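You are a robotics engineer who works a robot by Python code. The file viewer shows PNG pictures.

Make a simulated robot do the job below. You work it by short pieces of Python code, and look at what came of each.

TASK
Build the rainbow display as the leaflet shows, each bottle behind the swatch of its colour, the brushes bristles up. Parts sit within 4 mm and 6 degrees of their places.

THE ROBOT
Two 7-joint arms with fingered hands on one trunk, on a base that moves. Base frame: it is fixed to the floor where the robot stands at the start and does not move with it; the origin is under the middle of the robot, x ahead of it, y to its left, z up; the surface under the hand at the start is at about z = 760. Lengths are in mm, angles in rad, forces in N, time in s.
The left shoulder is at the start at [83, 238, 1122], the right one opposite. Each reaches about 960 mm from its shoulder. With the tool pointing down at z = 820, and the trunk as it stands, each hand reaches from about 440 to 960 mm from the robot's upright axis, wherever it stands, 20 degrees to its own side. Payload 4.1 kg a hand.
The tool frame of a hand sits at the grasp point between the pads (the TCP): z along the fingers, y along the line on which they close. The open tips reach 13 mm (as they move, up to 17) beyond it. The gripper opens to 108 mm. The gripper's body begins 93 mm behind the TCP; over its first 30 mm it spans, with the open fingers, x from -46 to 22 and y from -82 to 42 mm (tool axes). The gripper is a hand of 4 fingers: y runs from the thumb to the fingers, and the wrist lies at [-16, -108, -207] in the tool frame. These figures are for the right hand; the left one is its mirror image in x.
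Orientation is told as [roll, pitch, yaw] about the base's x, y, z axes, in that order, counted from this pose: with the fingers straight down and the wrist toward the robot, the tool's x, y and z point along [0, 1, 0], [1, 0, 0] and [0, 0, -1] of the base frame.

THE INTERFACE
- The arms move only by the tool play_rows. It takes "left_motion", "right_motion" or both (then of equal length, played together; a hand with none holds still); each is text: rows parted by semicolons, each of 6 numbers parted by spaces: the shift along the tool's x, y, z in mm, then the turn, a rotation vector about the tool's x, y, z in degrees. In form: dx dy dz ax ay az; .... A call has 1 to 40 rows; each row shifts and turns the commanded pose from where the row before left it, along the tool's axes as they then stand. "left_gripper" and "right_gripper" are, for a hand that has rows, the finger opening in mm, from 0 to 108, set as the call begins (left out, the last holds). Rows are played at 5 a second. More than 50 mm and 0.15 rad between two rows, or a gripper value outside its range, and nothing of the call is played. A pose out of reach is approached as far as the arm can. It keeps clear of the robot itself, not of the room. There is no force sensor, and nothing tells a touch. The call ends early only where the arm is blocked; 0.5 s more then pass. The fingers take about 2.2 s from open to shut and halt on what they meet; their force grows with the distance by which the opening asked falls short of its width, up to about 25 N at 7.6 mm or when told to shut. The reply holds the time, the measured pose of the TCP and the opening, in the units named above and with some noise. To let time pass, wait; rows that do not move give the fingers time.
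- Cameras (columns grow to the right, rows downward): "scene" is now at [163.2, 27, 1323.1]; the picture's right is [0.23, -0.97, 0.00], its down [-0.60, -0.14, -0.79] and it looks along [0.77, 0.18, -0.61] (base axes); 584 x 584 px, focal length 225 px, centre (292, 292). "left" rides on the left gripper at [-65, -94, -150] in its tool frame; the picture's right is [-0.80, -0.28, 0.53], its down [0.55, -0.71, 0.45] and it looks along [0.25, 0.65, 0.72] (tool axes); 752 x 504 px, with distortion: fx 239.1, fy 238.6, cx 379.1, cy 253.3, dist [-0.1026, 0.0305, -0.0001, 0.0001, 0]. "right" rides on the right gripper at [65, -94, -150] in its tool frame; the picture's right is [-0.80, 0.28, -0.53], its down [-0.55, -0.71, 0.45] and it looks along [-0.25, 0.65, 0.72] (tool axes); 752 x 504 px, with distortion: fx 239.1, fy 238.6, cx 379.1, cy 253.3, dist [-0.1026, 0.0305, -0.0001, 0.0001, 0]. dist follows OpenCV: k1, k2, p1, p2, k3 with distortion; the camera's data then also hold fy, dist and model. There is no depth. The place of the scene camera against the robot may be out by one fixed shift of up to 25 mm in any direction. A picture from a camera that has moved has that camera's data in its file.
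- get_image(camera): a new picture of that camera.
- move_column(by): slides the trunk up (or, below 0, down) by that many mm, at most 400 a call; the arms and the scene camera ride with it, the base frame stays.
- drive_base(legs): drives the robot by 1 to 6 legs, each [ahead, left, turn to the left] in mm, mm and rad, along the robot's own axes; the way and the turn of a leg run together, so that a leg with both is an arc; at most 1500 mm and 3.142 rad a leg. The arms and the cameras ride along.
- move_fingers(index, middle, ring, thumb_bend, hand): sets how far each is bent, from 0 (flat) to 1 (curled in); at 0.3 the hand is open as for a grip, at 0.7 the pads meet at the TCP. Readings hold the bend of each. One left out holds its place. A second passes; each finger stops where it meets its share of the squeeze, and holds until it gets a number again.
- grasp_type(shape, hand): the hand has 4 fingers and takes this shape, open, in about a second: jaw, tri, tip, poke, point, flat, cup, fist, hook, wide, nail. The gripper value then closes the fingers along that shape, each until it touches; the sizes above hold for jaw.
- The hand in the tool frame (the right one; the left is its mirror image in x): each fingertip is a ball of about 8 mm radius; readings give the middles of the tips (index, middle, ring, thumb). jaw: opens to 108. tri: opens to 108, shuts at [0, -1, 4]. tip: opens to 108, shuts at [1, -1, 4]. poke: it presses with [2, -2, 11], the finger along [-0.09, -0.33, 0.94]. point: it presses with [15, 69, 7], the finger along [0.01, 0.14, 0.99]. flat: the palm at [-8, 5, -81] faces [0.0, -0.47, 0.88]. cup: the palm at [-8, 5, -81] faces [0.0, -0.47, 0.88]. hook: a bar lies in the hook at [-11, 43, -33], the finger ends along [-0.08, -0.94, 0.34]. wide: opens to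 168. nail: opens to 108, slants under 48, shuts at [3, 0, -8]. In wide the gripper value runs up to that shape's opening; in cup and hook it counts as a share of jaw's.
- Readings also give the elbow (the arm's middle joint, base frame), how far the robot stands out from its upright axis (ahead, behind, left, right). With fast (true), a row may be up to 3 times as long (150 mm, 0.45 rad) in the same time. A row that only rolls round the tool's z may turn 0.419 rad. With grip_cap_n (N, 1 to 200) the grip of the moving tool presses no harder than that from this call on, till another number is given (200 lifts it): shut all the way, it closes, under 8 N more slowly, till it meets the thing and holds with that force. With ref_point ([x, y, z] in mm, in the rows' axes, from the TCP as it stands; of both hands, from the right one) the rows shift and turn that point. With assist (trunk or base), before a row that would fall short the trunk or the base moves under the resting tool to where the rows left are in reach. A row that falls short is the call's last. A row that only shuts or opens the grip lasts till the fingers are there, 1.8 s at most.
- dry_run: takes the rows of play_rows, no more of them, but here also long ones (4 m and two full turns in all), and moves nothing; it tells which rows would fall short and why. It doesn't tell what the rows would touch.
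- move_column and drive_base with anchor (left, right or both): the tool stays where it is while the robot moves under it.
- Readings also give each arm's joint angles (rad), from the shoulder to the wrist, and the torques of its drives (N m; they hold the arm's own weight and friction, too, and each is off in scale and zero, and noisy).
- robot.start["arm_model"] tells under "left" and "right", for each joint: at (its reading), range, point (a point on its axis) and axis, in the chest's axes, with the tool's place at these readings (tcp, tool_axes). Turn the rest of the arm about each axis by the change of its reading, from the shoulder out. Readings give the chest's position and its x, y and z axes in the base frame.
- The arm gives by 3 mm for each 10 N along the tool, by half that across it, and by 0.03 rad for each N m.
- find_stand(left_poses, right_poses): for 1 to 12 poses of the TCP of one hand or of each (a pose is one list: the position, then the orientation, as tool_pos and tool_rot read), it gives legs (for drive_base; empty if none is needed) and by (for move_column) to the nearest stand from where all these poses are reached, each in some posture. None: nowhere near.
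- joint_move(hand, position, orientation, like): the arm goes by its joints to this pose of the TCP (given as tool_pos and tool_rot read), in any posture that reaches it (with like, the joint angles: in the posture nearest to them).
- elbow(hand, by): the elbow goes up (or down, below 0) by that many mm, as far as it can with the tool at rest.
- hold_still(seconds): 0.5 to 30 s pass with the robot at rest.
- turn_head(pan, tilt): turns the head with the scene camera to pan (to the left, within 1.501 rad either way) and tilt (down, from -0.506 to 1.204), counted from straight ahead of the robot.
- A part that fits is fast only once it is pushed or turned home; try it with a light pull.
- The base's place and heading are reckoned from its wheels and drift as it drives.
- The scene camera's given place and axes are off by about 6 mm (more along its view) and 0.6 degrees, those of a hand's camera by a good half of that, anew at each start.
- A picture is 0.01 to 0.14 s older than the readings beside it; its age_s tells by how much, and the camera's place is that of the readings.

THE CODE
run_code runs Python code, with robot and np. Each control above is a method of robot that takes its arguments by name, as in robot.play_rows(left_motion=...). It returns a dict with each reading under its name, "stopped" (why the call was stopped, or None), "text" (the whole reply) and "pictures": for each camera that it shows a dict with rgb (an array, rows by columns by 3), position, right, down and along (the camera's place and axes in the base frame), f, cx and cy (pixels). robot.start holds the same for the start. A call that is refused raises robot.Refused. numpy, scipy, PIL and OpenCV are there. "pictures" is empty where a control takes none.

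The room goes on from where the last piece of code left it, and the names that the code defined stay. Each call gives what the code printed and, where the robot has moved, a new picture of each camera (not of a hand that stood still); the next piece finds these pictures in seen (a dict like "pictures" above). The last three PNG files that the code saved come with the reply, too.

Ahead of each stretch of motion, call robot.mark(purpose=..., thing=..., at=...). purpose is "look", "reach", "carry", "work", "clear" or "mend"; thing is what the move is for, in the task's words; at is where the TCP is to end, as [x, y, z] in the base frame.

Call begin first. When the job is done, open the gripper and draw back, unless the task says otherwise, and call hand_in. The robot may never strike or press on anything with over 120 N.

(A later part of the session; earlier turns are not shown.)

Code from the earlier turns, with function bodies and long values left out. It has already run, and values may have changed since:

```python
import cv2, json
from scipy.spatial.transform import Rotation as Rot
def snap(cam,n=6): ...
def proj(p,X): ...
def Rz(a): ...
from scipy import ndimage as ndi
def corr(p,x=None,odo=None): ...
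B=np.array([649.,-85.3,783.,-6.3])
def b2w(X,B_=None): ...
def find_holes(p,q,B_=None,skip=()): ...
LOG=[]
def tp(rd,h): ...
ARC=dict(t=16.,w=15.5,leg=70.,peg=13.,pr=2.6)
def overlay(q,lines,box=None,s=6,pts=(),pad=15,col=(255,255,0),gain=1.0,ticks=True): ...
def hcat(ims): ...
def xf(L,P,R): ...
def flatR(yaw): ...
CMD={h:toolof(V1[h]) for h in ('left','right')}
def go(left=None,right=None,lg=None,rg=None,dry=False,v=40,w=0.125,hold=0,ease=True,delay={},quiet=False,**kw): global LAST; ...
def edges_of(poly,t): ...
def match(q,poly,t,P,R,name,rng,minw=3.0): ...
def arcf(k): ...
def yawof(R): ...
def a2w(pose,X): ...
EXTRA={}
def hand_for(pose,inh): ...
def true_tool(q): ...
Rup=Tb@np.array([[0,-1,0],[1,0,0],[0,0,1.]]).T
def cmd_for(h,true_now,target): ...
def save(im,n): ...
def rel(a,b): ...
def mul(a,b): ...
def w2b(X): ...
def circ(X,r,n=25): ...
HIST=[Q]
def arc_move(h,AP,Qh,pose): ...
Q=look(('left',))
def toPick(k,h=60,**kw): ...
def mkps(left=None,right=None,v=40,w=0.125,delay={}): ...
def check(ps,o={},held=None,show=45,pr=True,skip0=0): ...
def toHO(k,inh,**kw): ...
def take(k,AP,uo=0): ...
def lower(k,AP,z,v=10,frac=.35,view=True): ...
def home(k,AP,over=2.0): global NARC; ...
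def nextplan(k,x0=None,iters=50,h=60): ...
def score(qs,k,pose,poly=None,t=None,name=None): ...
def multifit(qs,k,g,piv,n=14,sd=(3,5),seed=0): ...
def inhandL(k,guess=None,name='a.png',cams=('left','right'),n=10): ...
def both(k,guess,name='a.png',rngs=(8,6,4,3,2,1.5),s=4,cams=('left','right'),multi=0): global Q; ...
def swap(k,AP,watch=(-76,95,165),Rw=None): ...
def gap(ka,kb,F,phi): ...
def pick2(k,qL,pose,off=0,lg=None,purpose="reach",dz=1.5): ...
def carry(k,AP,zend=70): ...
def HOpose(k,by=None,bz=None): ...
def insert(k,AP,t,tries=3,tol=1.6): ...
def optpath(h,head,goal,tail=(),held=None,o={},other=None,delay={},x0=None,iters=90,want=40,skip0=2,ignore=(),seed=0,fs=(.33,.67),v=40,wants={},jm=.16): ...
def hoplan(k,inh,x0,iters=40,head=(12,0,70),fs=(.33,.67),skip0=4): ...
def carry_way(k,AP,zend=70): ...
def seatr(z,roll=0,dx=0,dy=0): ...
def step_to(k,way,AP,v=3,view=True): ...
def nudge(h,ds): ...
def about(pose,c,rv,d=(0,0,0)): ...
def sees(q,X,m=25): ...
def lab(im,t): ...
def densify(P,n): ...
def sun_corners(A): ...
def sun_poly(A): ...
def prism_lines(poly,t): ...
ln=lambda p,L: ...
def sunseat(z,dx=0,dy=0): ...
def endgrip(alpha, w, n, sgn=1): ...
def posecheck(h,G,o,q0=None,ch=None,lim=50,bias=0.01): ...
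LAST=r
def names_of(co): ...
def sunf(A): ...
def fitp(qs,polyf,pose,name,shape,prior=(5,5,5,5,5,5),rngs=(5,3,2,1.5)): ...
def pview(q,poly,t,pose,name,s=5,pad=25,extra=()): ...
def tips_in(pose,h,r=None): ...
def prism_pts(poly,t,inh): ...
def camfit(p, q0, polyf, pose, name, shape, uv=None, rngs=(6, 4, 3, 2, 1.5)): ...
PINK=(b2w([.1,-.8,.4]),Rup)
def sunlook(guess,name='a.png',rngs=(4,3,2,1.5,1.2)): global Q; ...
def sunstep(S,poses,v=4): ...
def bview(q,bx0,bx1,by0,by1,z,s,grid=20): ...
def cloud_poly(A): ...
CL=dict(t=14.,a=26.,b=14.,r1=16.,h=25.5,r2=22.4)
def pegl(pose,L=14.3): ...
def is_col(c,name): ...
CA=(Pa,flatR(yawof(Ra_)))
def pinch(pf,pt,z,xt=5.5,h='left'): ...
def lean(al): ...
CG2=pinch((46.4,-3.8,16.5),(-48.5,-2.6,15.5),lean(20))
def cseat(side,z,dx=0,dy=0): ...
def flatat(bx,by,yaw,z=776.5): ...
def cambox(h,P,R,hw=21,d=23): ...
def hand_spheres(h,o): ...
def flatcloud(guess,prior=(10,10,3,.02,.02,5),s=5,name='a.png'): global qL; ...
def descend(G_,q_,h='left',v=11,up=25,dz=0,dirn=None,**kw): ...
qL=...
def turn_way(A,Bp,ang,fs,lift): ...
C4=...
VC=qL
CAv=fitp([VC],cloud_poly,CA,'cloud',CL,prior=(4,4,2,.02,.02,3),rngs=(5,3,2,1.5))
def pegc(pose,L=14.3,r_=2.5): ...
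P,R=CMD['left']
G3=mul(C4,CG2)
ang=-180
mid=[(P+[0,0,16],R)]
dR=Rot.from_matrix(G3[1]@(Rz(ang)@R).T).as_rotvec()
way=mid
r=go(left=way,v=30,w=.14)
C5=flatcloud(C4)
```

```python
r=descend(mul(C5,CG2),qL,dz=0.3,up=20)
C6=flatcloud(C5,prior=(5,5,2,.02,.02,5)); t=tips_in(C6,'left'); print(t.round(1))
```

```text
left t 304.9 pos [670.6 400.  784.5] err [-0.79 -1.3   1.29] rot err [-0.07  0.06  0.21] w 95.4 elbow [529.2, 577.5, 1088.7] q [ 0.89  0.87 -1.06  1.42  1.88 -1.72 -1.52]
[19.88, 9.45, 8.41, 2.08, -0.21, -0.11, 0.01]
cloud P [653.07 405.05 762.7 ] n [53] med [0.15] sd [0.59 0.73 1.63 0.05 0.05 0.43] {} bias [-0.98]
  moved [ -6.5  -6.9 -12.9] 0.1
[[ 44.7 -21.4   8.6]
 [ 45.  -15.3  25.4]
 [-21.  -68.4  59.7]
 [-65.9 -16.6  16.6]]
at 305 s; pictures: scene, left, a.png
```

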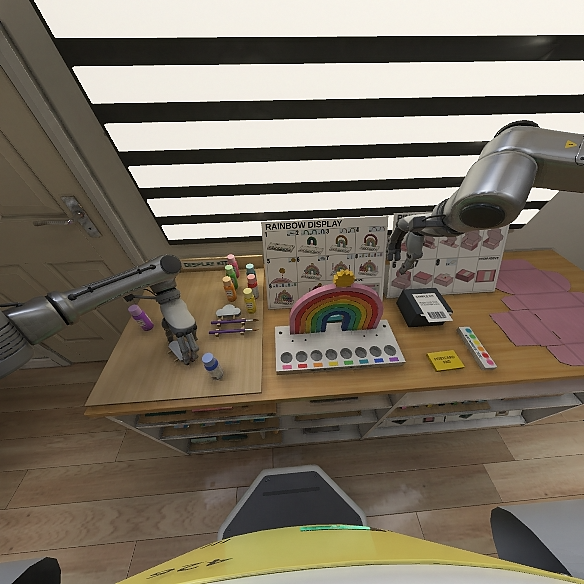

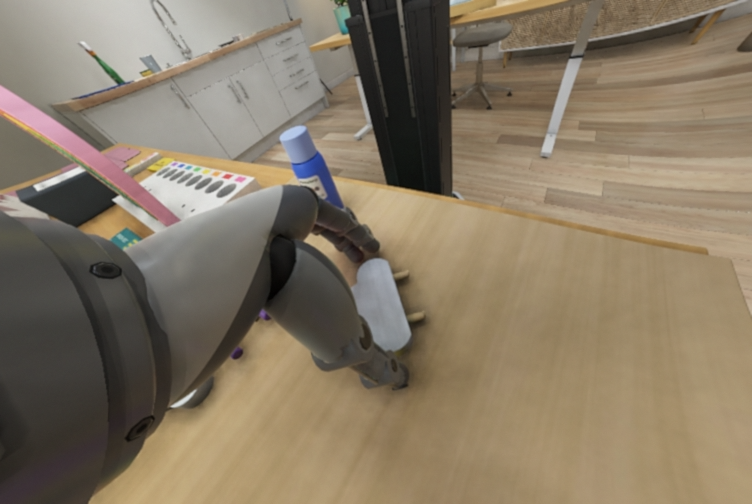

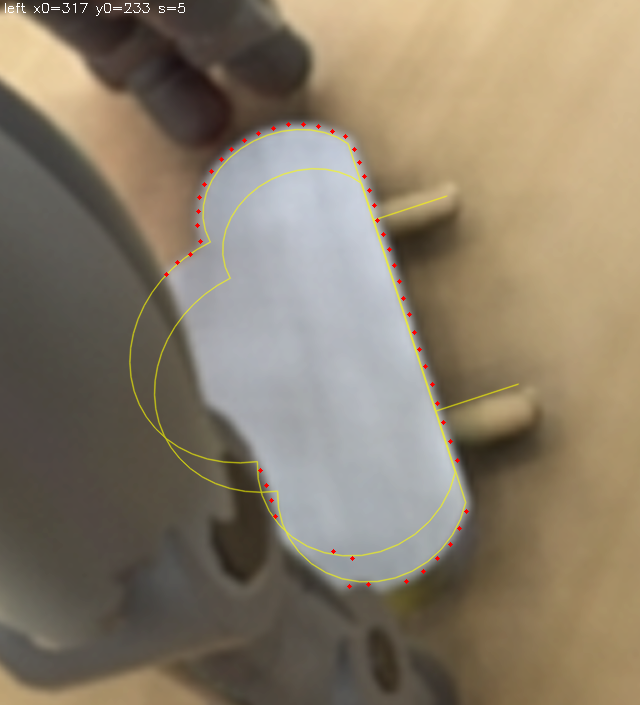

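```python
C6=flatcloud(C5,prior=(1,1,.1,.02,.02,2)); t=tips_in(C6,'left'); print(t.round(1)); print(LAST['left_fingertips'])
```

```text
cloud P [660.23 411.85 775.62] n [42] med [0.1] sd [0.25 0.13 0.13 0.05 0.05 0.38] {} bias [0.02]
  moved [ 0.7 -0.1  0. ] -0.1
[[ 54.5  -8.5   9.7]
 [ 54.7  -2.4  26.4]
 [-11.3 -55.5  60.6]
 [-56.1  -3.7  17.4]]
[[-8.8, 54.8, 4.2], [9.0, 56.1, 4.2], [26.6, -7.0, -59.5], [6.6, -55.1, 2.5]]
at 305 s; pictures: a.png
```

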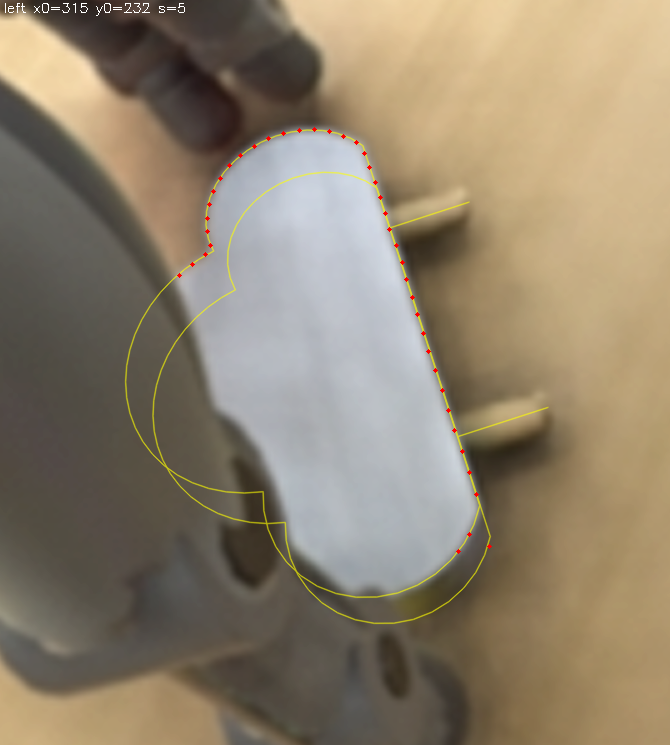

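```python
P,R=CMD['left']
r=go(left=[(P-1.5*C6[1][:,2],R)],v=3,lg=0,hold=2); print(r['left_fingertips'],r['left_joint torques'])
qL=corr(snap('left',3)); C7=fitp([qL],cloud_poly,C6,'cloud',CL,prior=(2,2,.15,.5,.5,3),rngs=(6,4,3,2,1.5)); t=tips_in(C7,'left'); print(t.round(1))
INC=rel(true_tool(qL),C7)
if t[0,0]>38 and t[1,0]>36:
    robot.mark(purpose="carry",thing="cloud",at=mul(cseat(-1,0),CG2)[0].tolist())
    P,R=CMD['left']; r=go(left=[(P+[0,0,15],R),(P+[0,-4,50],R)],v=20); print(r['left_fingertips'])
    qL=corr(snap('left',3)); C7=fitp([qL],cloud_poly,mul(true_tool(qL),INC),'cloud',CL,prior=(1,1,.3,1,1,3),rngs=(6,4,3,2,1.5)); t=tips_in(C7,'left'); print(t.round(1))
    print(np.degrees(Rot.from_matrix(C7[1]@C6[1].T).as_rotvec()))
save(pview(qL,cloud_poly(CL),CL['t'],C7,'cloud',s=6,extra=pegc(C7)),'a.png')
```

```text
left t 306.6 pos [669.1 400.  783.9] err [-1.36 -2.48  0.69] rot err [-0.31  0.15  0.21] w 81.1 elbow [527.1, 578.6, 1086.9] q [ 0.88  0.87 -1.06  1.42  1.88 -1.72 -1.52]
[[-9.0, 49.5, 3.5], [8.6, 46.4, 3.9], [26.6, -7.0, -59.5], [6.2, -50.6, 1.8]] [20.32, 11.05, 7.38, 0.95, -0.96, -0.3, -0.11]
cloud P [657.43 409.83 775.62] n [23] med [0.1] sd [0.4  0.27 0.2  1.52 1.02 1.05] {} bias [-0.01]
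[[ 46.7 -10.6   7.2]
 [ 43.2  -4.7  23.7]
 [-14.4 -56.9  57.7]
 [-53.7  -2.7  17.7]]
left t 308.1 pos [670.6 398.3 832. ] err [ 0.14 -0.18 -1.21] rot err [ 0.25 -0.12  0.15] w 69.7 elbow [531.9, 592.7, 1114.4] q [ 0.94  0.93 -1.05  1.52  1.95 -1.75 -1.44]
[[-9.0, 49.5, 3.5], [9.3, 23.4, 4.2], [26.6, -7.0, -59.5], [5.2, -50.0, 2.3]]
cloud P [659.95 410.71 822.08] n [17] med [0.19] sd [0.49 0.32 0.41 2.04 3.52 0.66] {} bias [0.06]
[[ 48.8 -15.    4. ]
 [ 24.6  -5.2  22.3]
 [ -9.1 -55.3  62.7]
 [-48.7  -0.5  23.2]]
[ 3.55 -4.77  6.99]
at 310 s; pictures: scene, left, a.png
```

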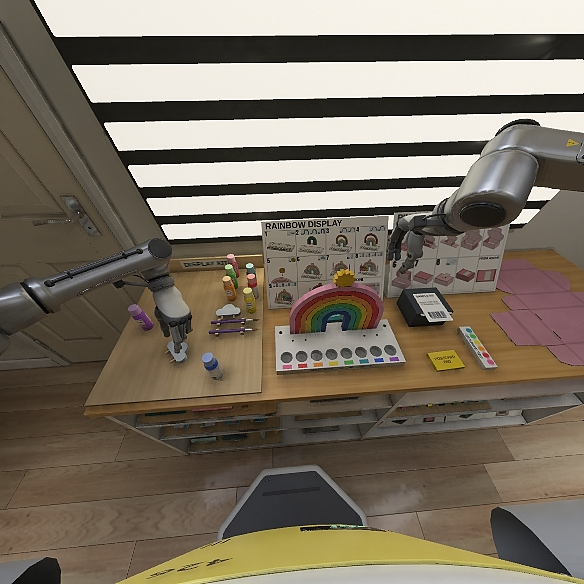

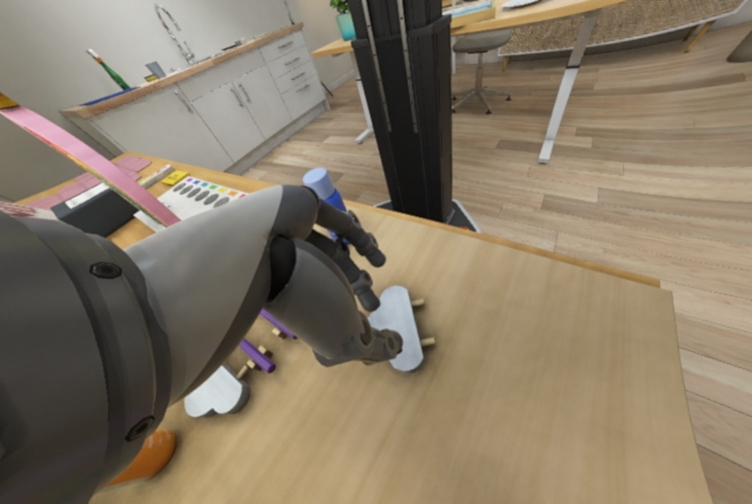

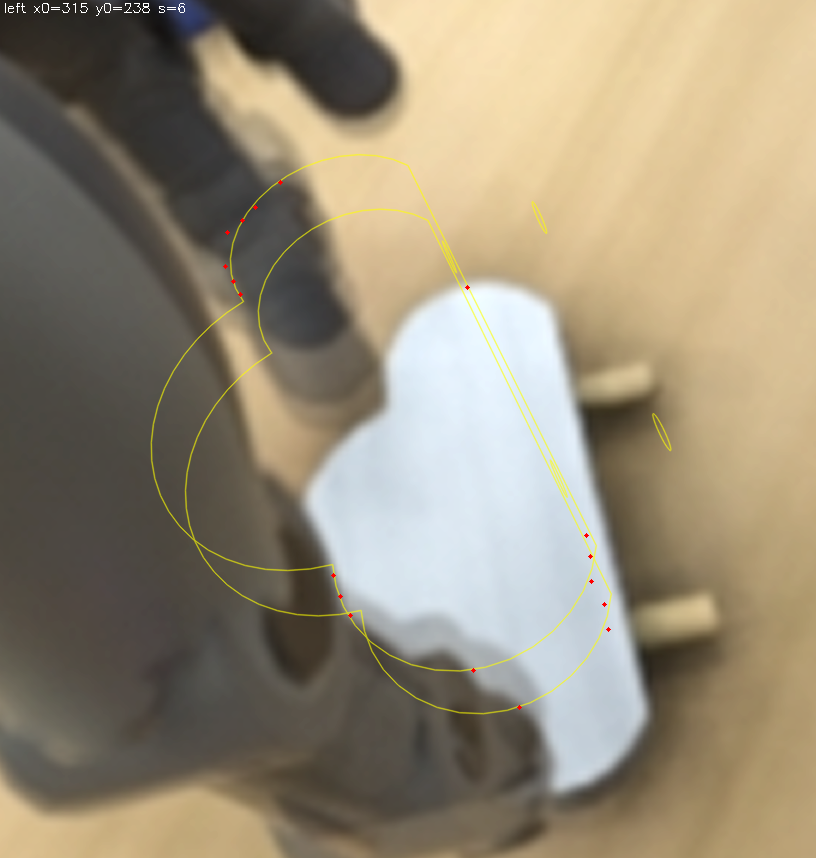

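```python
robot.mark(purpose="mend",thing="cloud",at=G3[0].tolist())
r=robot.grasp_type(shape='tip',hand='left'); LAST=r; LOG.append(r); print(r['t'],r['left_fingertips'],r['left_width'],r['left_bend'])
C5=flatcloud(C6,prior=(8,8,.2,.02,.02,8))
C5=flatcloud(C5,prior=(8,8,.2,.02,.02,8))
print([ (l['t'],l['left_fingertips'],l['left_width']) for l in LOG if l.get('left_shape')=='tip'][:12])
```

```text
311.9 [[-0.7, 55.5, 4.4], [10.3, -6.0, -50.3], [26.6, -7.0, -59.5], [6.9, -59.8, 1.9]] 102.9 [0.32, 0.92, 0.95, 0.32]
cloud P [654.48 415.74 764.44] n [59] med [0.1] sd [0.41 0.45 1.45 0.05 0.05 0.44] {} bias [-0.57]
  moved [ -5.8   3.9 -11.2] -5.1
cloud P [654.47 415.75 764.45] n [57] med [0.12] sd [0.2  0.13 0.26 0.05 0.05 0.45] {} bias [-0.55]
  moved [-0.  0.  0.] 0.0
[(311.9, [[-0.7, 55.5, 4.4], [10.3, -6.0, -50.3], [26.6, -7.0, -59.5], [6.9, -59.8, 1.9]], 102.9)]
at 312 s; pictures: scene, left, a.png
```

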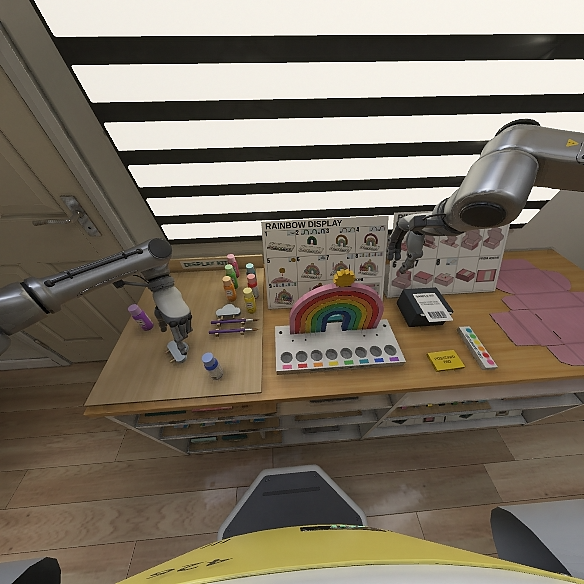

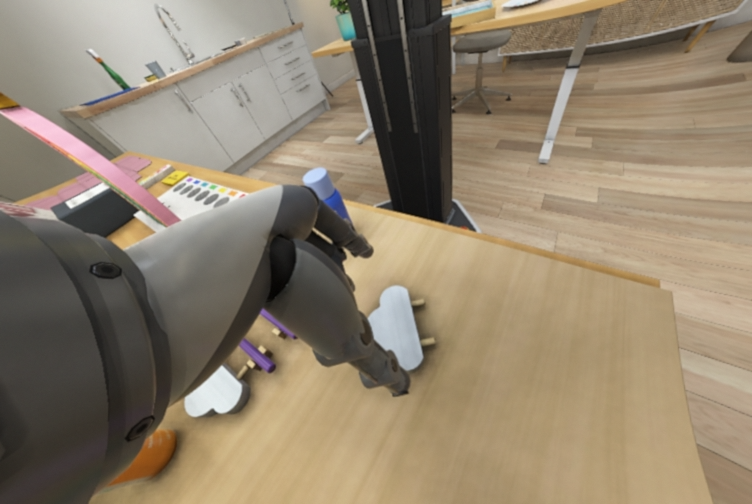

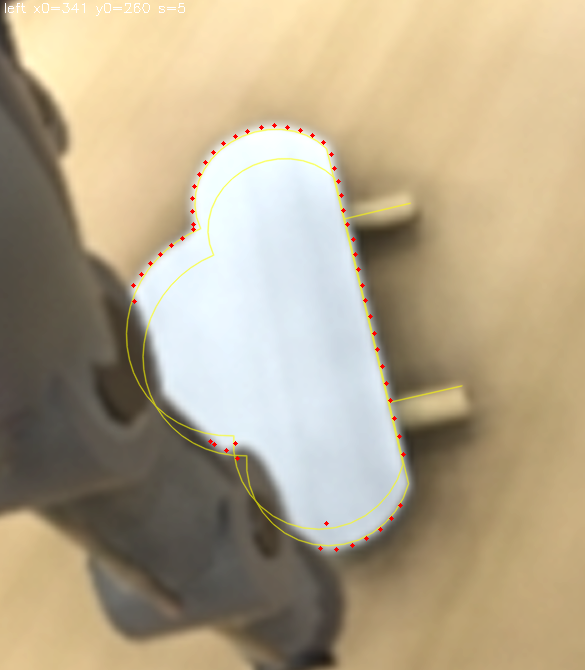

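```python
def fit2(qs,poly,t,pose,name,sig,rngs=(6,4,3,2,1.5),axes=None,c=None,verbose=True,sp=.45,extra=None):
    Ax=Rz(B[3]) if axes is None else axes; P0,R0_=pose; c=P0 if c is None else c; X0=edges_of(poly,t)[0]; n=len(qs)
    sg=np.r_[sig[:3],np.radians(sig[3:]),[.25]*n]; x=np.zeros(6+n)
    def un(x):
        dR=Rot.from_rotvec(Ax@x[3:6]).as_matrix(); return c+dR@(P0-c)+Ax@x[:3],dR@R0_
    for rng in rngs:
        M=[match(q,poly,t,*un(x),name,rng) for q in qs]
        def res(x):
            p,r=un(x); X=X0@r.T+p
            o=[((proj(q,X[I])-m)*nn).sum(1)+np.where(cr,0,x[6+i]) if len(I) else np.zeros(0) for i,(q,(I,m,nn,cr)) in enumerate(zip(qs,M))]
            if extra: o.append(extra((p,r)))
            return np.concatenate(o)
        for it in range(4):
            r0=res(x); J=np.array([(res(x+np.eye(6+n)[i]*1e-4)-r0)/1e-4 for i in range(6+n)]).T
            w=1/(1+(r0/max(.35,rng/5*(1.5 if it<2 else 1)))**2)/sp**2
            H=J.T@(J*w[:,None])+np.diag(1/sg**2); x=x-np.linalg.solve(H,J.T@(w*r0)+x/sg**2)
    sd=np.sqrt(np.diag(np.linalg.inv(H)))
    if verbose: print(' ',name,'n',[len(m[0]) for m in M],'med %.2f'%np.median(np.abs(r0)),'d',x[:3].round(1),np.degrees(x[3:6]).round(1),'sd',sd[:3].round(2),np.degrees(sd[3:6]).round(2),'bias',x[6:].round(2))
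    return un(x)
CPOLY=cloud_poly(CL)
def flatcloud(guess,sig=(6,6,1.0,.05,.05,6),s=5,name='a.png'):
    global qL
    qL=corr(snap('left',3)); C=fit2([qL],CPOLY,CL['t'],guess,'cloud',sig,rngs=(8,6,4,3,2,1.5)); C=(C[0],flatR(yawof(C[1])))
    save(pview(qL,CPOLY,CL['t'],C,'cloud',s=s,extra=pegc(C)),name); return C
C5=flatcloud(C6); print(w2b(C5[0]),yawof(C5[1])-B[3])
```

```text
cloud n [56] med 0.26 d [-3.5  6.7 -1.8] [ 0.  -0.  -5.1] sd [0.29 0.32 0.84] [0.05 0.05 0.25] bias [0.4]
[-46.66 493.95 -15.41] -50.41085019395873
at 312 s; pictures: a.png
```

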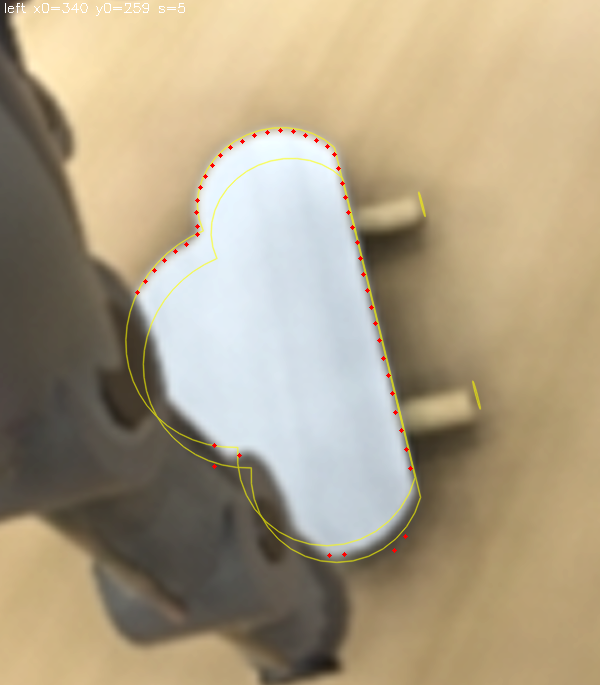

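```python
C5=flatcloud((C5[0]+[1,1,2.1],C5[1]),sig=(4,4,.2,.05,.05,4))
def pinch2(pf,pt,z,F,T):
    pf,pt,F,T=[np.array(v,float) for v in (pf,pt,F,T)]; u=lambda v:v/np.linalg.norm(v)
    R=Rot.align_vectors([u(pf-pt),np.array(z,float)],[u(F-T),[0,0,1]],weights=[np.inf,1])[0].as_matrix()
    return (pf+pt)/2-R@(F+T)/2,R
CG3=pinch2((49,-1.9,14.5),(-49,-1.9,14.5),lean(28),(-.6,47,4.4),(5.8,-50,2.3))
G3=mul(C5,CG3); q=posecheck('left',G3,100,bias=.003); print(G3[0],CMD['left'][0])
T_=true_tool(qL); way=[cmd_for('left',T_,(G3[0]+[0,0,20],G3[1])),cmd_for('left',T_,G3)]
go(left=way,v=11,dry=True)
if q[5]>-1.95:
    r=go(left=way,v=11); print(r['left_joint torques'],r['left_fingertips'])
    C6=flatcloud(C5,sig=(2,2,.5,.05,.05,2)); print(tips_in(C6,'left').round(1))
```

```text
cloud n [50] med 0.11 d [ 0.6  0.  -0. ] [ 0.   0.  -0.1] sd [0.21 0.14 0.2 ] [0.05 0.05 0.24] bias [0.22]
  q [ 0.94  0.8  -1.16  1.34  1.85 -1.82 -1.51] ep 0.0 elbow [ 546.  549. 1086.] {'table': (-3, 5), 'brushes': (43, 12), 'cloudB': (0, 15)}
[665.3  407.27 781.93] [670.46 398.48 833.21]
7 rows: every row is in reach
left t 313.6 pos [666.2 404.2 783.5] err [-0.33 -1.17  1.63] rot err [ 0.13 -0.04  0.01] w 104.9 elbow [548.1, 547.7, 1098.9] q [ 0.97  0.81 -1.22  1.35  1.89 -1.78 -1.52]
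[23.33, 9.38, 8.97, 1.23, -0.12, -0.54, -0.05] [[-0.3, 55.6, 5.4], [9.9, -4.5, -50.4], [26.6, -7.0, -59.5], [6.8, -61.4, 2.0]]
  cloud n [41] med 0.17 d [-2.8 -4.2 -0.1] [ 0.  -0.  -0.2] sd [0.22 0.17 0.44] [0.05 0.05 0.23] bias [0.31]
[[ 53.3  -2.7  16.7]
 [ -8.8 -47.5  47.6]
 [-12.7 -47.7  66.4]
 [-64.   -3.2  16.2]]
at 314 s; pictures: scene, left, a.png
```

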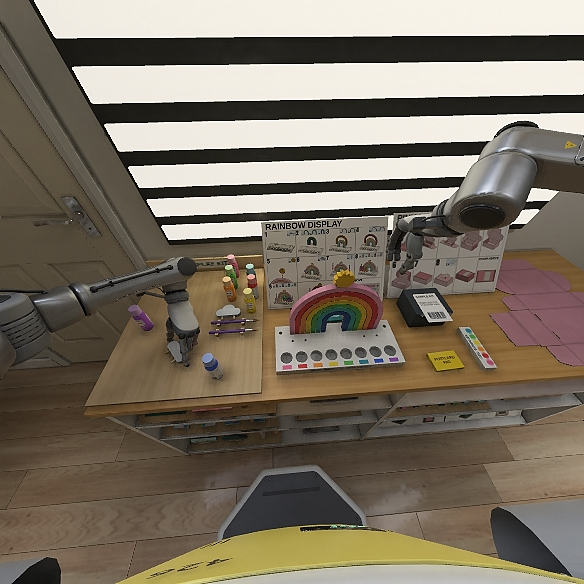

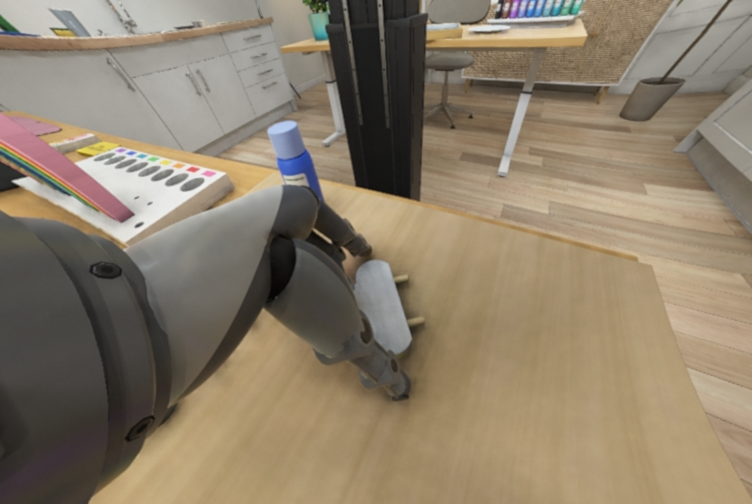

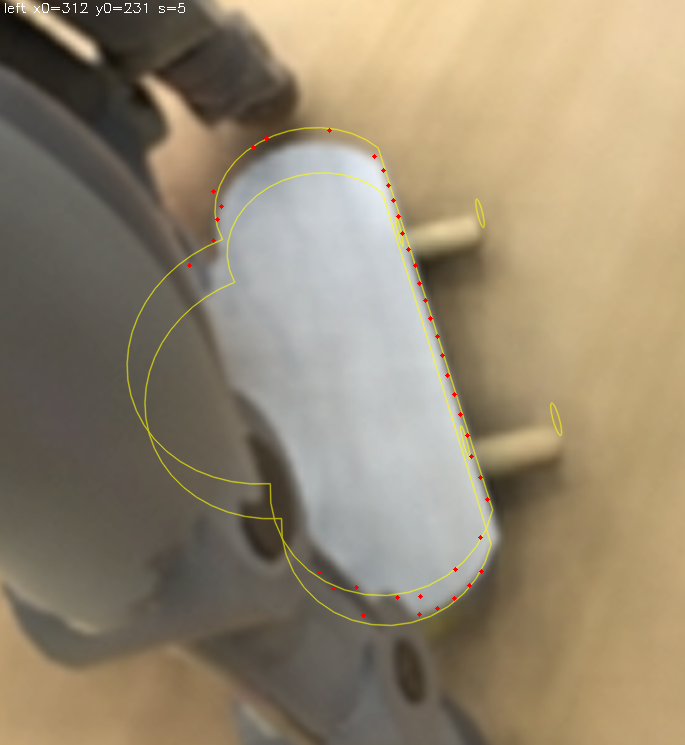

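```python
_match=match
def match(q,poly,t,P,R,name,rng,minw=3.0):
    if name!='face': return _match(q,poly,t,P,R,name,rng,minw)
    X,Tn,N1,N2=edges_of(poly,t); c=R.T@(q['position']-P); sgn=-1 if c[1]<0 else 1; sel=(N2[:,1]==sgn)
    Xw=X@R.T+P; uv=proj(q,Xw); tg=proj(q,Xw+Tn@R.T*.5)-uv; tg/=np.linalg.norm(tg,axis=1)[:,None]+1e-9; nn=np.c_[tg[:,1],-tg[:,0]]
    nn*=np.sign(((proj(q,Xw-N1@R.T*5)-uv)*nn).sum(1))[:,None]
    H,W=q['rgb'].shape[:2]; sel&=(uv.min(1)>6)&(uv[:,0]<W-6)&(uv[:,1]<H-6); im=q['rgb'].astype(np.float32)
    m_=np.zeros((H,W),np.uint8); cv2.fillPoly(m_,[np.round(uv[N2[:,1]==sgn]).astype(np.int32)],1); px=im[cv2.erode(m_,np.ones((3,3),np.uint8))>0]
    px=px[is_col(px,'cloud')&(px[:,2]>px[:,0]*.98)]
    if len(px)<10: return np.zeros(0,int),np.zeros((0,2)),np.zeros((0,2)),np.zeros(0,bool)
    ref=np.median(px[px.sum(1)>=np.percentile(px.sum(1),50)],0)
    ts=np.arange(-rng-3,rng+3.01,.25); S_=(uv[:,None]+nn[:,None]*ts[None,:,None]).astype(np.float32)
    pr=sum(cv2.remap(im,S_[...,0]+(tg[:,0]*o)[:,None].astype(np.float32),S_[...,1]+(tg[:,1]*o)[:,None].astype(np.float32),cv2.INTER_CUBIC) for o in (-1,0,1))/3
    g=np.linalg.norm(ndi.gaussian_filter1d(pr,2,axis=1,order=1),axis=2)*4; k_=pr.sum(2)/ref.sum()
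    col=(k_>.72)&(k_<1.2)&(np.abs(pr/np.maximum(k_,.1)[...,None]-ref).max(2)<.06*ref.mean()+3)
    ok=np.roll(col,-9,1)&(np.abs(ts)<=rng)&(g>np.roll(g,1,1))&(g>=np.roll(g,-1,1))&(g>5)
    sc=g*ok*np.exp(-(ts/rng)**2*.5)*np.where(np.roll(col,9,1),.3,1); j=sc.argmax(1); sel&=sc.max(1)>0; ii=np.arange(len(j)); j=np.clip(j,1,len(ts)-2)
    a,b,c_=g[ii,j-1],g[ii,j],g[ii,j+1]; off=ts[j]+.25*np.clip(.5*(a-c_)/(a-2*b+c_-1e-9),-1,1)
    I=np.where(sel)[0]; return I,(uv+nn*off[:,None])[I],nn[I],np.zeros(len(I),bool)
def flatcloud(guess,sig=(6,6,1.0,.05,.05,6),s=5,name='a.png',flat=True,rngs=(8,6,4,3,2,1.5)):
    global qL
    qL=corr(snap('left',3)); C=fit2([qL],CPOLY,CL['t'],guess,'face',sig,rngs=rngs,c=a2w(guess,[0,0,15]))
    if flat: C=(C[0],flatR(yawof(C[1])))
    save(pview(qL,CPOLY,CL['t'],C,'face',s=s,extra=pegc(C)),name); return C
C6=flatcloud(C5,sig=(2,2,1,.05,.05,2),name='p.png'); t=tips_in(C6,'left'); print(t.round(1))
if t[0,0]>52 and t[3,0]<-52:
    P,R=CMD['left']; dw=14.3-t[[0,3],2].mean(); du=-(t[0,0]+t[3,0])/2
    r=go(left=[(P+dw*C6[1][:,2]+du*C6[1][:,0]+[0,0,1.3],R)],v=3,lg=0,hold=7); print(r['left_fingertips'],r['left_joint torques'])
    C7=flatcloud(C6,sig=(3,3,.7,1,1,3),flat=False); t=tips_in(C7,'left'); print(t.round(1))
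```

```text
face n [43] med 0.05 d [ 0.  -2.2 -0.2] [ 0.  -0.  -0.2] sd [0.28 0.21 0.64] [0.05 0.05 0.2 ] bias [0.04]
[[ 56.8  -2.7  16.4]
 [ -5.3 -47.6  47.4]
 [ -9.2 -47.8  66.2]
 [-60.5  -3.3  16. ]]
left t 316.1 pos [663.7 405.4 783.2] err [-0.23 -0.55  0.03] rot err [ 0.04 -0.11  0.01] w 76.7 elbow [544.2, 551.5, 1102.7] q [ 0.97  0.82 -1.22  1.36  1.9  -1.78 -1.51]
[[0.4, 47.0, 3.7], [10.2, -3.1, -62.3], [27.1, -4.6, -69.8], [5.8, -45.7, 3.1]] [22.41, 9.51, 8.24, 2.09, 0.03, -0.63, -0.02]
  face n [42] med 0.09 d [-4.1 -2.6  0.3] [-0.3  0.3  0.9] sd [0.34 0.23 0.65] [0.69 0.64 0.23] bias [-0.03]
[[ 44.8  -3.1  14.7]
 [ -6.6 -57.5  51.6]
 [ -9.1 -56.2  70. ]
 [-48.1  -2.4  14.7]]
at 316 s; pictures: scene, left, p.png, a.png
```

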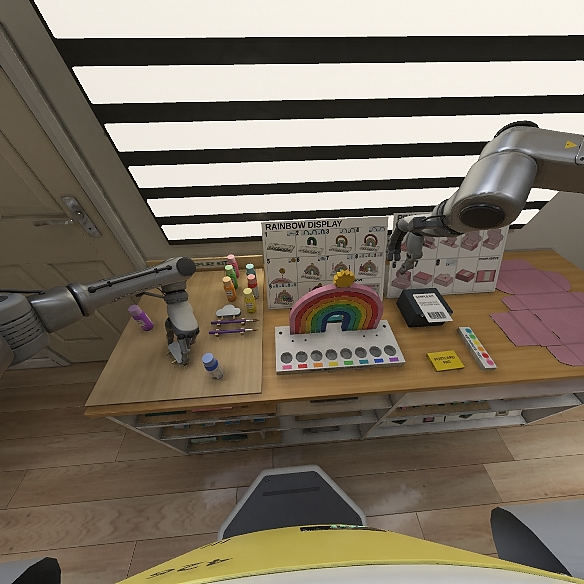

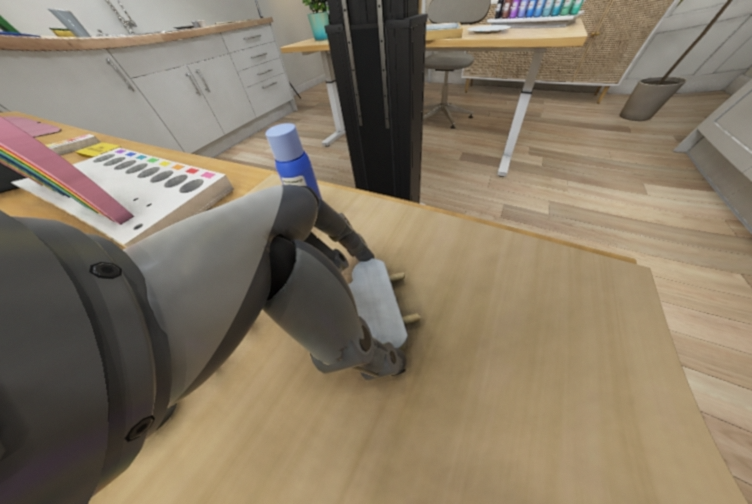

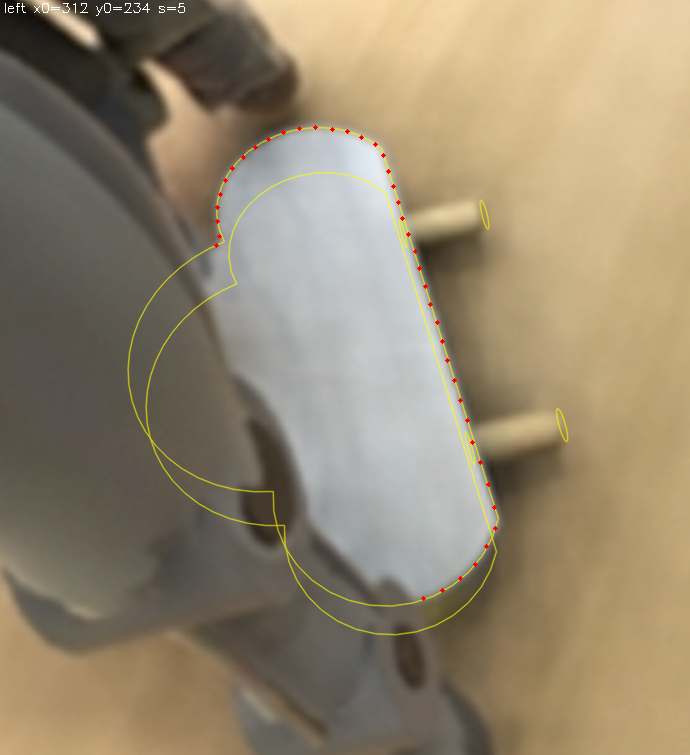

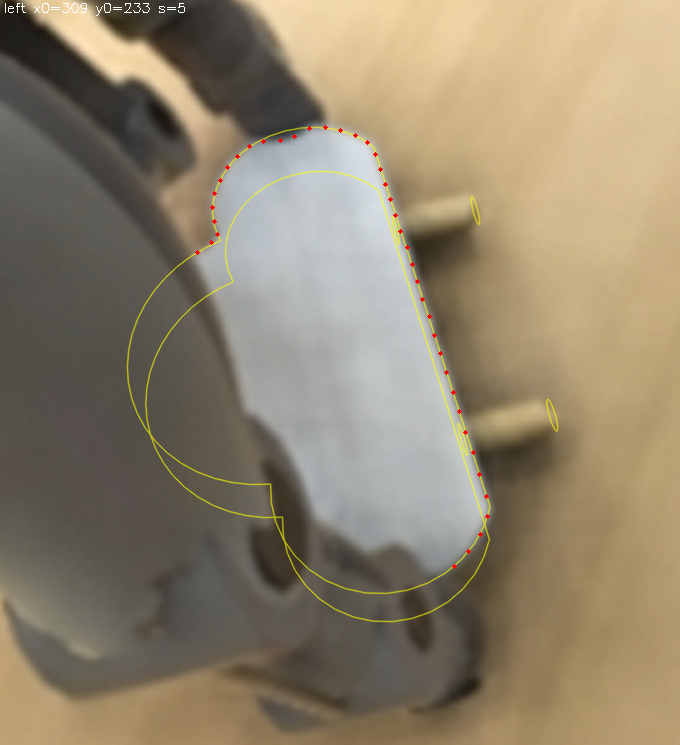

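```python
INC=rel(true_tool(qL),C7)
robot.mark(purpose="carry",thing="cloud",at=mul(cseat(-1,0),CG3)[0].tolist())
P,R=CMD['left']; r=go(left=[(P+[0,0,12],R),(P+[0,-4,45],R)],v=16); print(r['left_fingertips'])
C8=flatcloud(mul(tp(r,'left'),INC),sig=(2,2,1.5,4,4,3),flat=False); print(tips_in(C8,'left').round(1))
```

```text
left t 317.6 pos [663.9 401.1 828.7] err [-0.03 -0.85  0.53] rot err [ 0.11 -0.2   0.01] w 76.2 elbow [549.7, 562.1, 1119.7] q [ 1.01  0.87 -1.18  1.46  1.95 -1.82 -1.44]
[[-0.6, 47.4, 3.8], [10.5, -3.2, -63.9], [27.2, -4.1, -71.0], [5.8, -45.7, 3.1]]
  face n [40] med 0.17 d [-2.4  1.4  0.3] [ 0.9  2.1 -0.2] sd [0.61 0.43 1.26] [1.3  1.1  0.25] bias [0.04]
[[ 45.3  -4.8  14.9]
 [ -5.7 -62.4  51.6]
 [ -7.7 -61.5  69.7]
 [-48.   -5.5  15.6]]
at 318 s; pictures: scene, left, a.png
```

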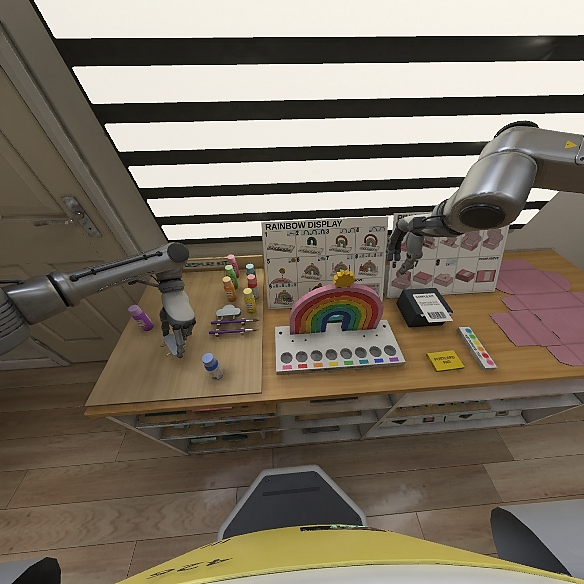

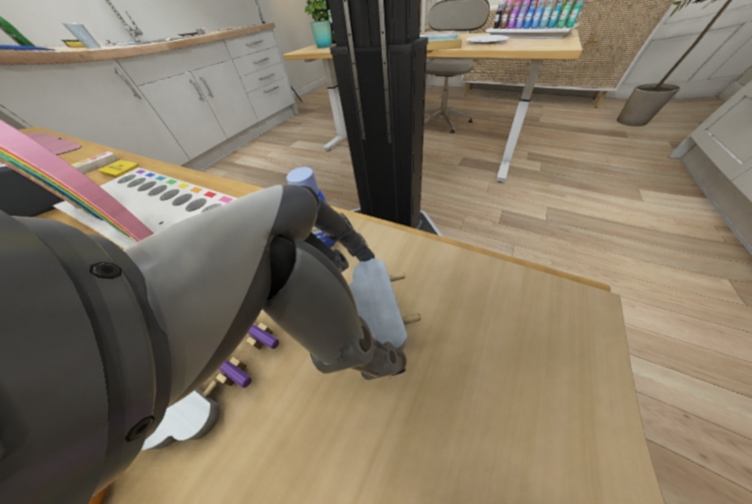

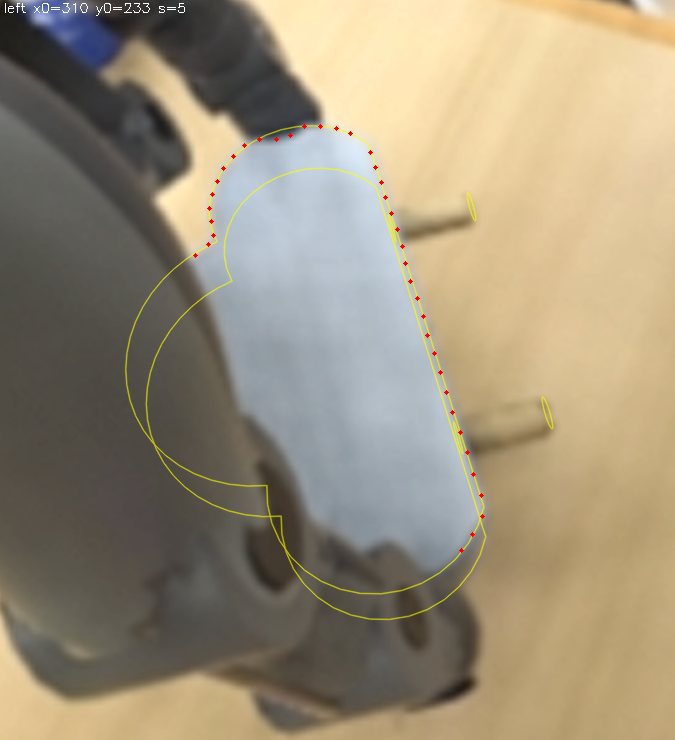

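```python
INC=rel(true_tool(qL),C8); EXTRA.pop('cloudB',None)
def cloud_pts(inh): return np.vstack([prism_pts(CPOLY[::3],13.2,inh)]+pegc(inh)[1::2])
_hs=hand_spheres; SHAPE={'left':'tip','right':'tri'}
def hand_spheres(h,o):
    s=_hs(h,o)
    if SHAPE[h]=='tip':
        sg=-1 if h=='left' else 1
        s[:5,0]=sg*np.array([1,3,6,9,9]); s[5:10]=s[10:15]; s[5:10,0]=-10*sg
    return s
goal=hand_for(cseat(-1,32),INC); pre=hand_for(cseat(-1,55,-18,25),INC)
P,R=CMD['left']; CANDS=[]
for x0 in ([0,0,60,0,0,0,60,0],[40,0,60,-20,-20,0,40,0]):
    CANDS.append(optpath('left',[(P+[0,-15,50],R)],pre,[goal],held=('left',cloud_pts(INC)),o={'left':80},iters=70,x0=x0,wants={'left-blue':35,'held-blue':35,'held-rainbow':16,'left-rainbow':18,'held-base':17,'left-base':30,'left-table':30},skip0=3))
```

```text
x [11.0, -2.0, 48.0, -0.0, -2.0, 19.0, 42.0, 3.0] cost 55.6
20 clear: {'left-blue': (35, 3, 0), 'left-base': (37, 19, 15), 'left-rainbow': (24, 19, 15), 'held-blue': (38, 3, 27), 'held-table': (37, 19, 76), 'held-base': (18, 19, 76), 'held-rainbow': (16, 11, 36)} {'left': (0.16, 'j', 6, 'row', 1)} {'left': [0.63, -0.05, -1.43, 1.45, -0.6, -0.93, 0.13]}
20 rows: every row is in reach
x [9.0, -1.0, 48.0, -1.0, -7.0, -8.0, 56.0, 0.0] cost 56.0
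20 clear: {'left-blue': (35, 3, 0), 'left-base': (37, 19, 15), 'left-rainbow': (24, 19, 15), 'held-blue': (38, 3, 27), 'held-table': (37, 19, 76), 'held-base': (18, 19, 76), 'held-rainbow': (17, 10, 35)} {'left': (0.16, 'j', 6, 'row', 1)} {'left': [0.68, -0.04, -1.48, 1.46, -0.58, -0.96, 0.19]}
20 rows: every row is in reach
at 318 s; pictures: scene
```

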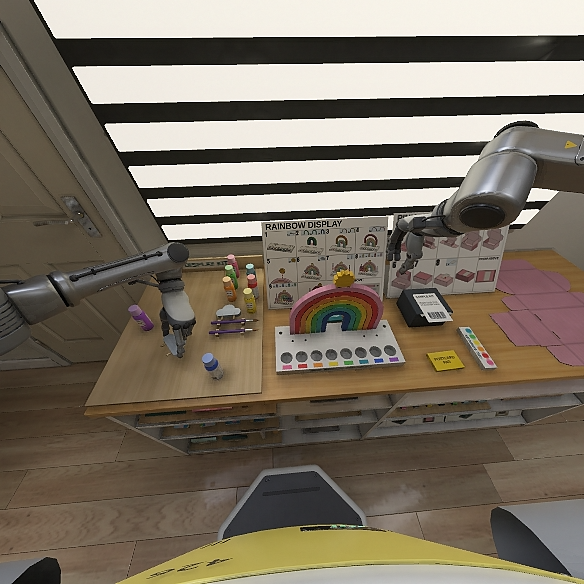

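```python
a,b,xcl=CANDS[0]; w=list(a['left']); w[2]=(w[2][0]+Rz(B[3])@[-22,0,0],w[2][1]); w[1]=(w[1][0]+Rz(B[3])@[-8,0,0],w[1][1]); a=dict(a,left=w)
b,mm=check(mkps(**a),{'left':80},('left',cloud_pts(INC)),skip0=3); go(**a,dry=True)
def cloudlook(side,guess,name='a.png',sig=(3,3,3,3,5,3),rngs=(6,4,3,2,1.5),sR=9,cams=('left','right')):
    global Q
    Q={}
    for c in cams:
        p=snap(c,4); Q[c]=camfit(p,None,arcf(6),PINK,'pink',ARC,find_holes(p,corr(p)),rngs=(4,3,2,1.5))
    HIST.append(Q); g=guess(Q) if callable(guess) else guess
    C=fit2(list(Q.values()),CPOLY,13.2,g,'any',sig,rngs=rngs,c=a2w(g,[0,0,14]))
    creport(side,C); cview(side,C,name,sR); return C
def creport(side,C):
    t=[w2b(a2w(C,[s*20,0,-14]))-[-32,side*112-s*20,0] for s in (-1,1)]
    print('pegs vs holes L',t[0].round(2),'R',t[1].round(2),'tilt',np.degrees(Rz(B[3]).T@Rot.from_matrix(C[1]@Rup.T).as_rotvec()).round(1)); return t
def cview(side,C,name='a.png',sR=9):
    ex=pegc(C,14,2.2)[1::2]+[circ(b2w([-32,side*112+s*20,0]),3.3) for s in (-1,1)]
    save(hcat([pview(q,CPOLY,13.2,C,'any',s=7 if c=='left' else sR,pad=10,extra=ex) for c,q in Q.items()]),name)
if b['held-rainbow'][0]>=15 and mm['left'][0]>.08 and b['left-blue'][0]>25:
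    r=go(**a); print(r['left_fingertips'])
    C=cloudlook(-1,lambda Q: mul(true_tool(Q['left']),INC))
```

```text
20 clear: {'left-blue': (33, 3, 0), 'left-base': (37, 19, 15), 'left-rainbow': (24, 19, 15), 'held-blue': (36, 4, 77), 'held-table': (37, 19, 76), 'held-base': (18, 19, 76), 'held-rainbow': (17, 19, 31)} {'left': (0.15, 'j', 4, 'row', 10)} {'left': [0.64, -0.05, -1.44, 1.45, -0.6, -0.94, 0.14]}
20 rows: every row is in reach
left t 322.1 pos [ 592.5 -183.2  832.8] err [ 1.11 -1.47 -0.47] rot err [0.37 0.04 0.33] w 74.8 elbow [453.7, 281.4, 928.3] q [ 0.72 -0.03 -1.52  1.47 -0.56 -1.    0.23]
[[-0.6, 47.4, 3.8], [10.5, -3.2, -63.9], [27.2, -4.1, -71.0], [5.8, -45.7, 3.1]]
  anchored on pink 52 pts + 11 holes, shift [ 0.65 -0.52  0.44] [-3.1   0.46  1.23]
  anchored on pink 181 pts + 10 holes, shift [ 1.73 -2.86 -0.94] [-3.32 -6.86  7.25]
  any n [52, 46] med 0.16 d [-2.7  2.1 -0.2] [ 0.6 -0.2  1.2] sd [0.24 0.15 0.09] [0.2  0.54 0.22] bias [-0.02 -0.19]
pegs vs holes L [-2.34  1.71 17.23] R [-1.22  1.73 16.48] tilt [ 1.1 -0.3  1.6]
at 322 s; pictures: scene, left, a.png
```

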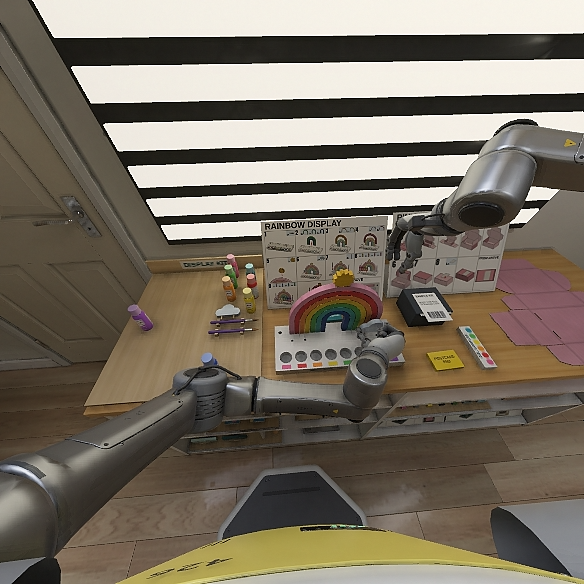

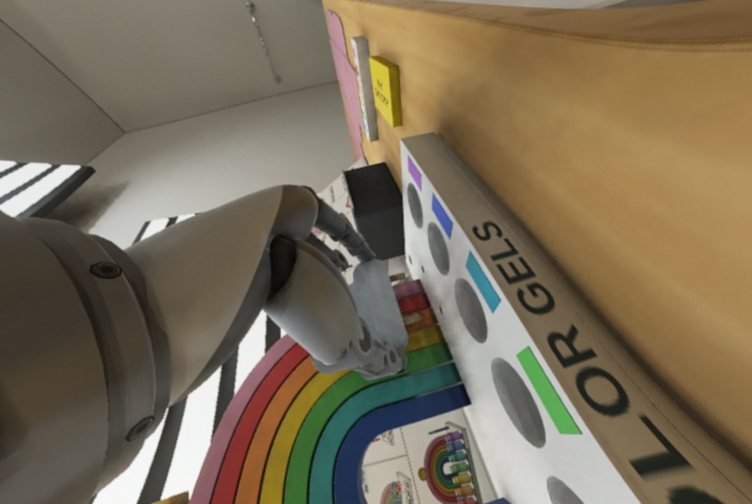

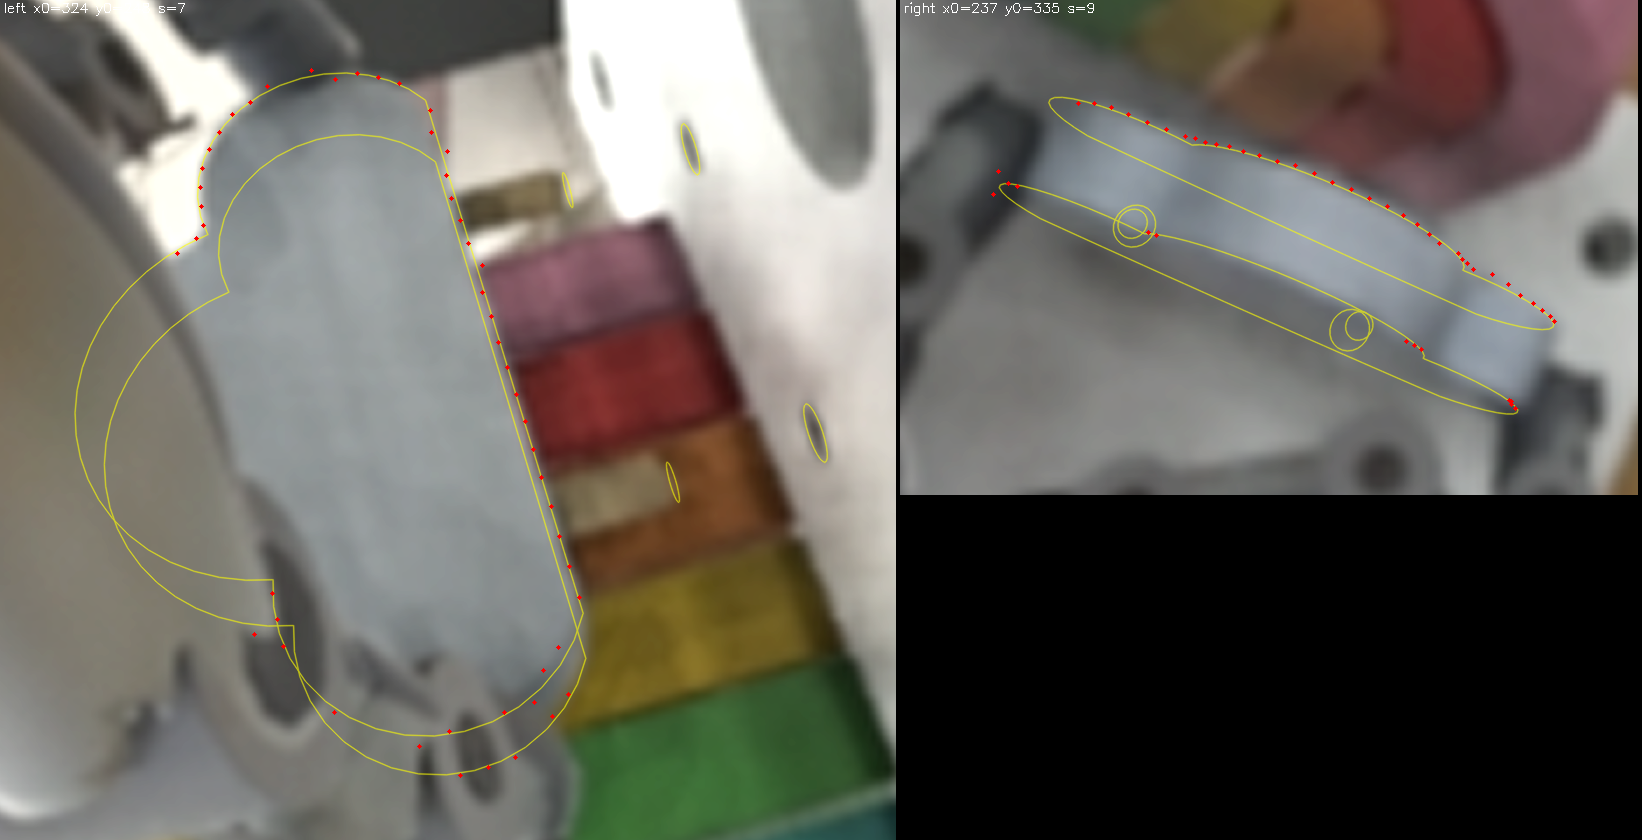

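```python
def cstep(side,C,poses,v=4,**kw):
    inh=rel(true_tool(Q['left']),C)
    r=go(left=[arc_move('left',C,Q['left'],p) for p in poses],v=v); print(r['left_joint torques'],r['left_fingertips'])
    return cloudlook(side,lambda Q: mul(true_tool(Q['left']),inh),sig=(2,2,2,2,3,2),rngs=(4,3,2,1.5),**kw)
robot.mark(purpose="work",thing="cloud",at=mul(cseat(-1,0),CG3)[0].tolist())
C=cstep(-1,C,[cseat(-1,23),cseat(-1,16.3)])
```

```text
left t 323.8 pos [ 595.2 -185.5  818.2] err [ 2.04 -2.55 -0.56] rot err [0.35 0.02 0.47] w 74.8 elbow [449.6, 285.1, 924.0] q [ 0.71 -0.02 -1.52  1.43 -0.6  -0.93  0.28]
[15.06, -6.44, 7.18, 7.34, -1.03, 0.08, -0.02] [[-0.6, 47.4, 3.8], [10.5, -3.2, -63.9], [27.2, -4.1, -71.0], [5.8, -45.7, 3.1]]
  anchored on pink 46 pts + 8 holes, shift [-0.04 -0.24 -1.08] [-2.44 -1.6   0.12]
  anchored on pink 181 pts + 10 holes, shift [ 1.59 -2.99 -0.97] [-2.99 -7.06  7.36]
  any n [54, 47] med 0.18 d [ 0.  -0.1  0.1] [-0.2 -0.3  0. ] sd [0.25 0.16 0.09] [0.19 0.58 0.24] bias [ 0.09 -0.1 ]
pegs vs holes L [ 1.87 -0.89  2.66] R [ 1.9  -0.88  2.94] tilt [-0.4 -0.4  0.1]
at 324 s; pictures: scene, left, a.png
```

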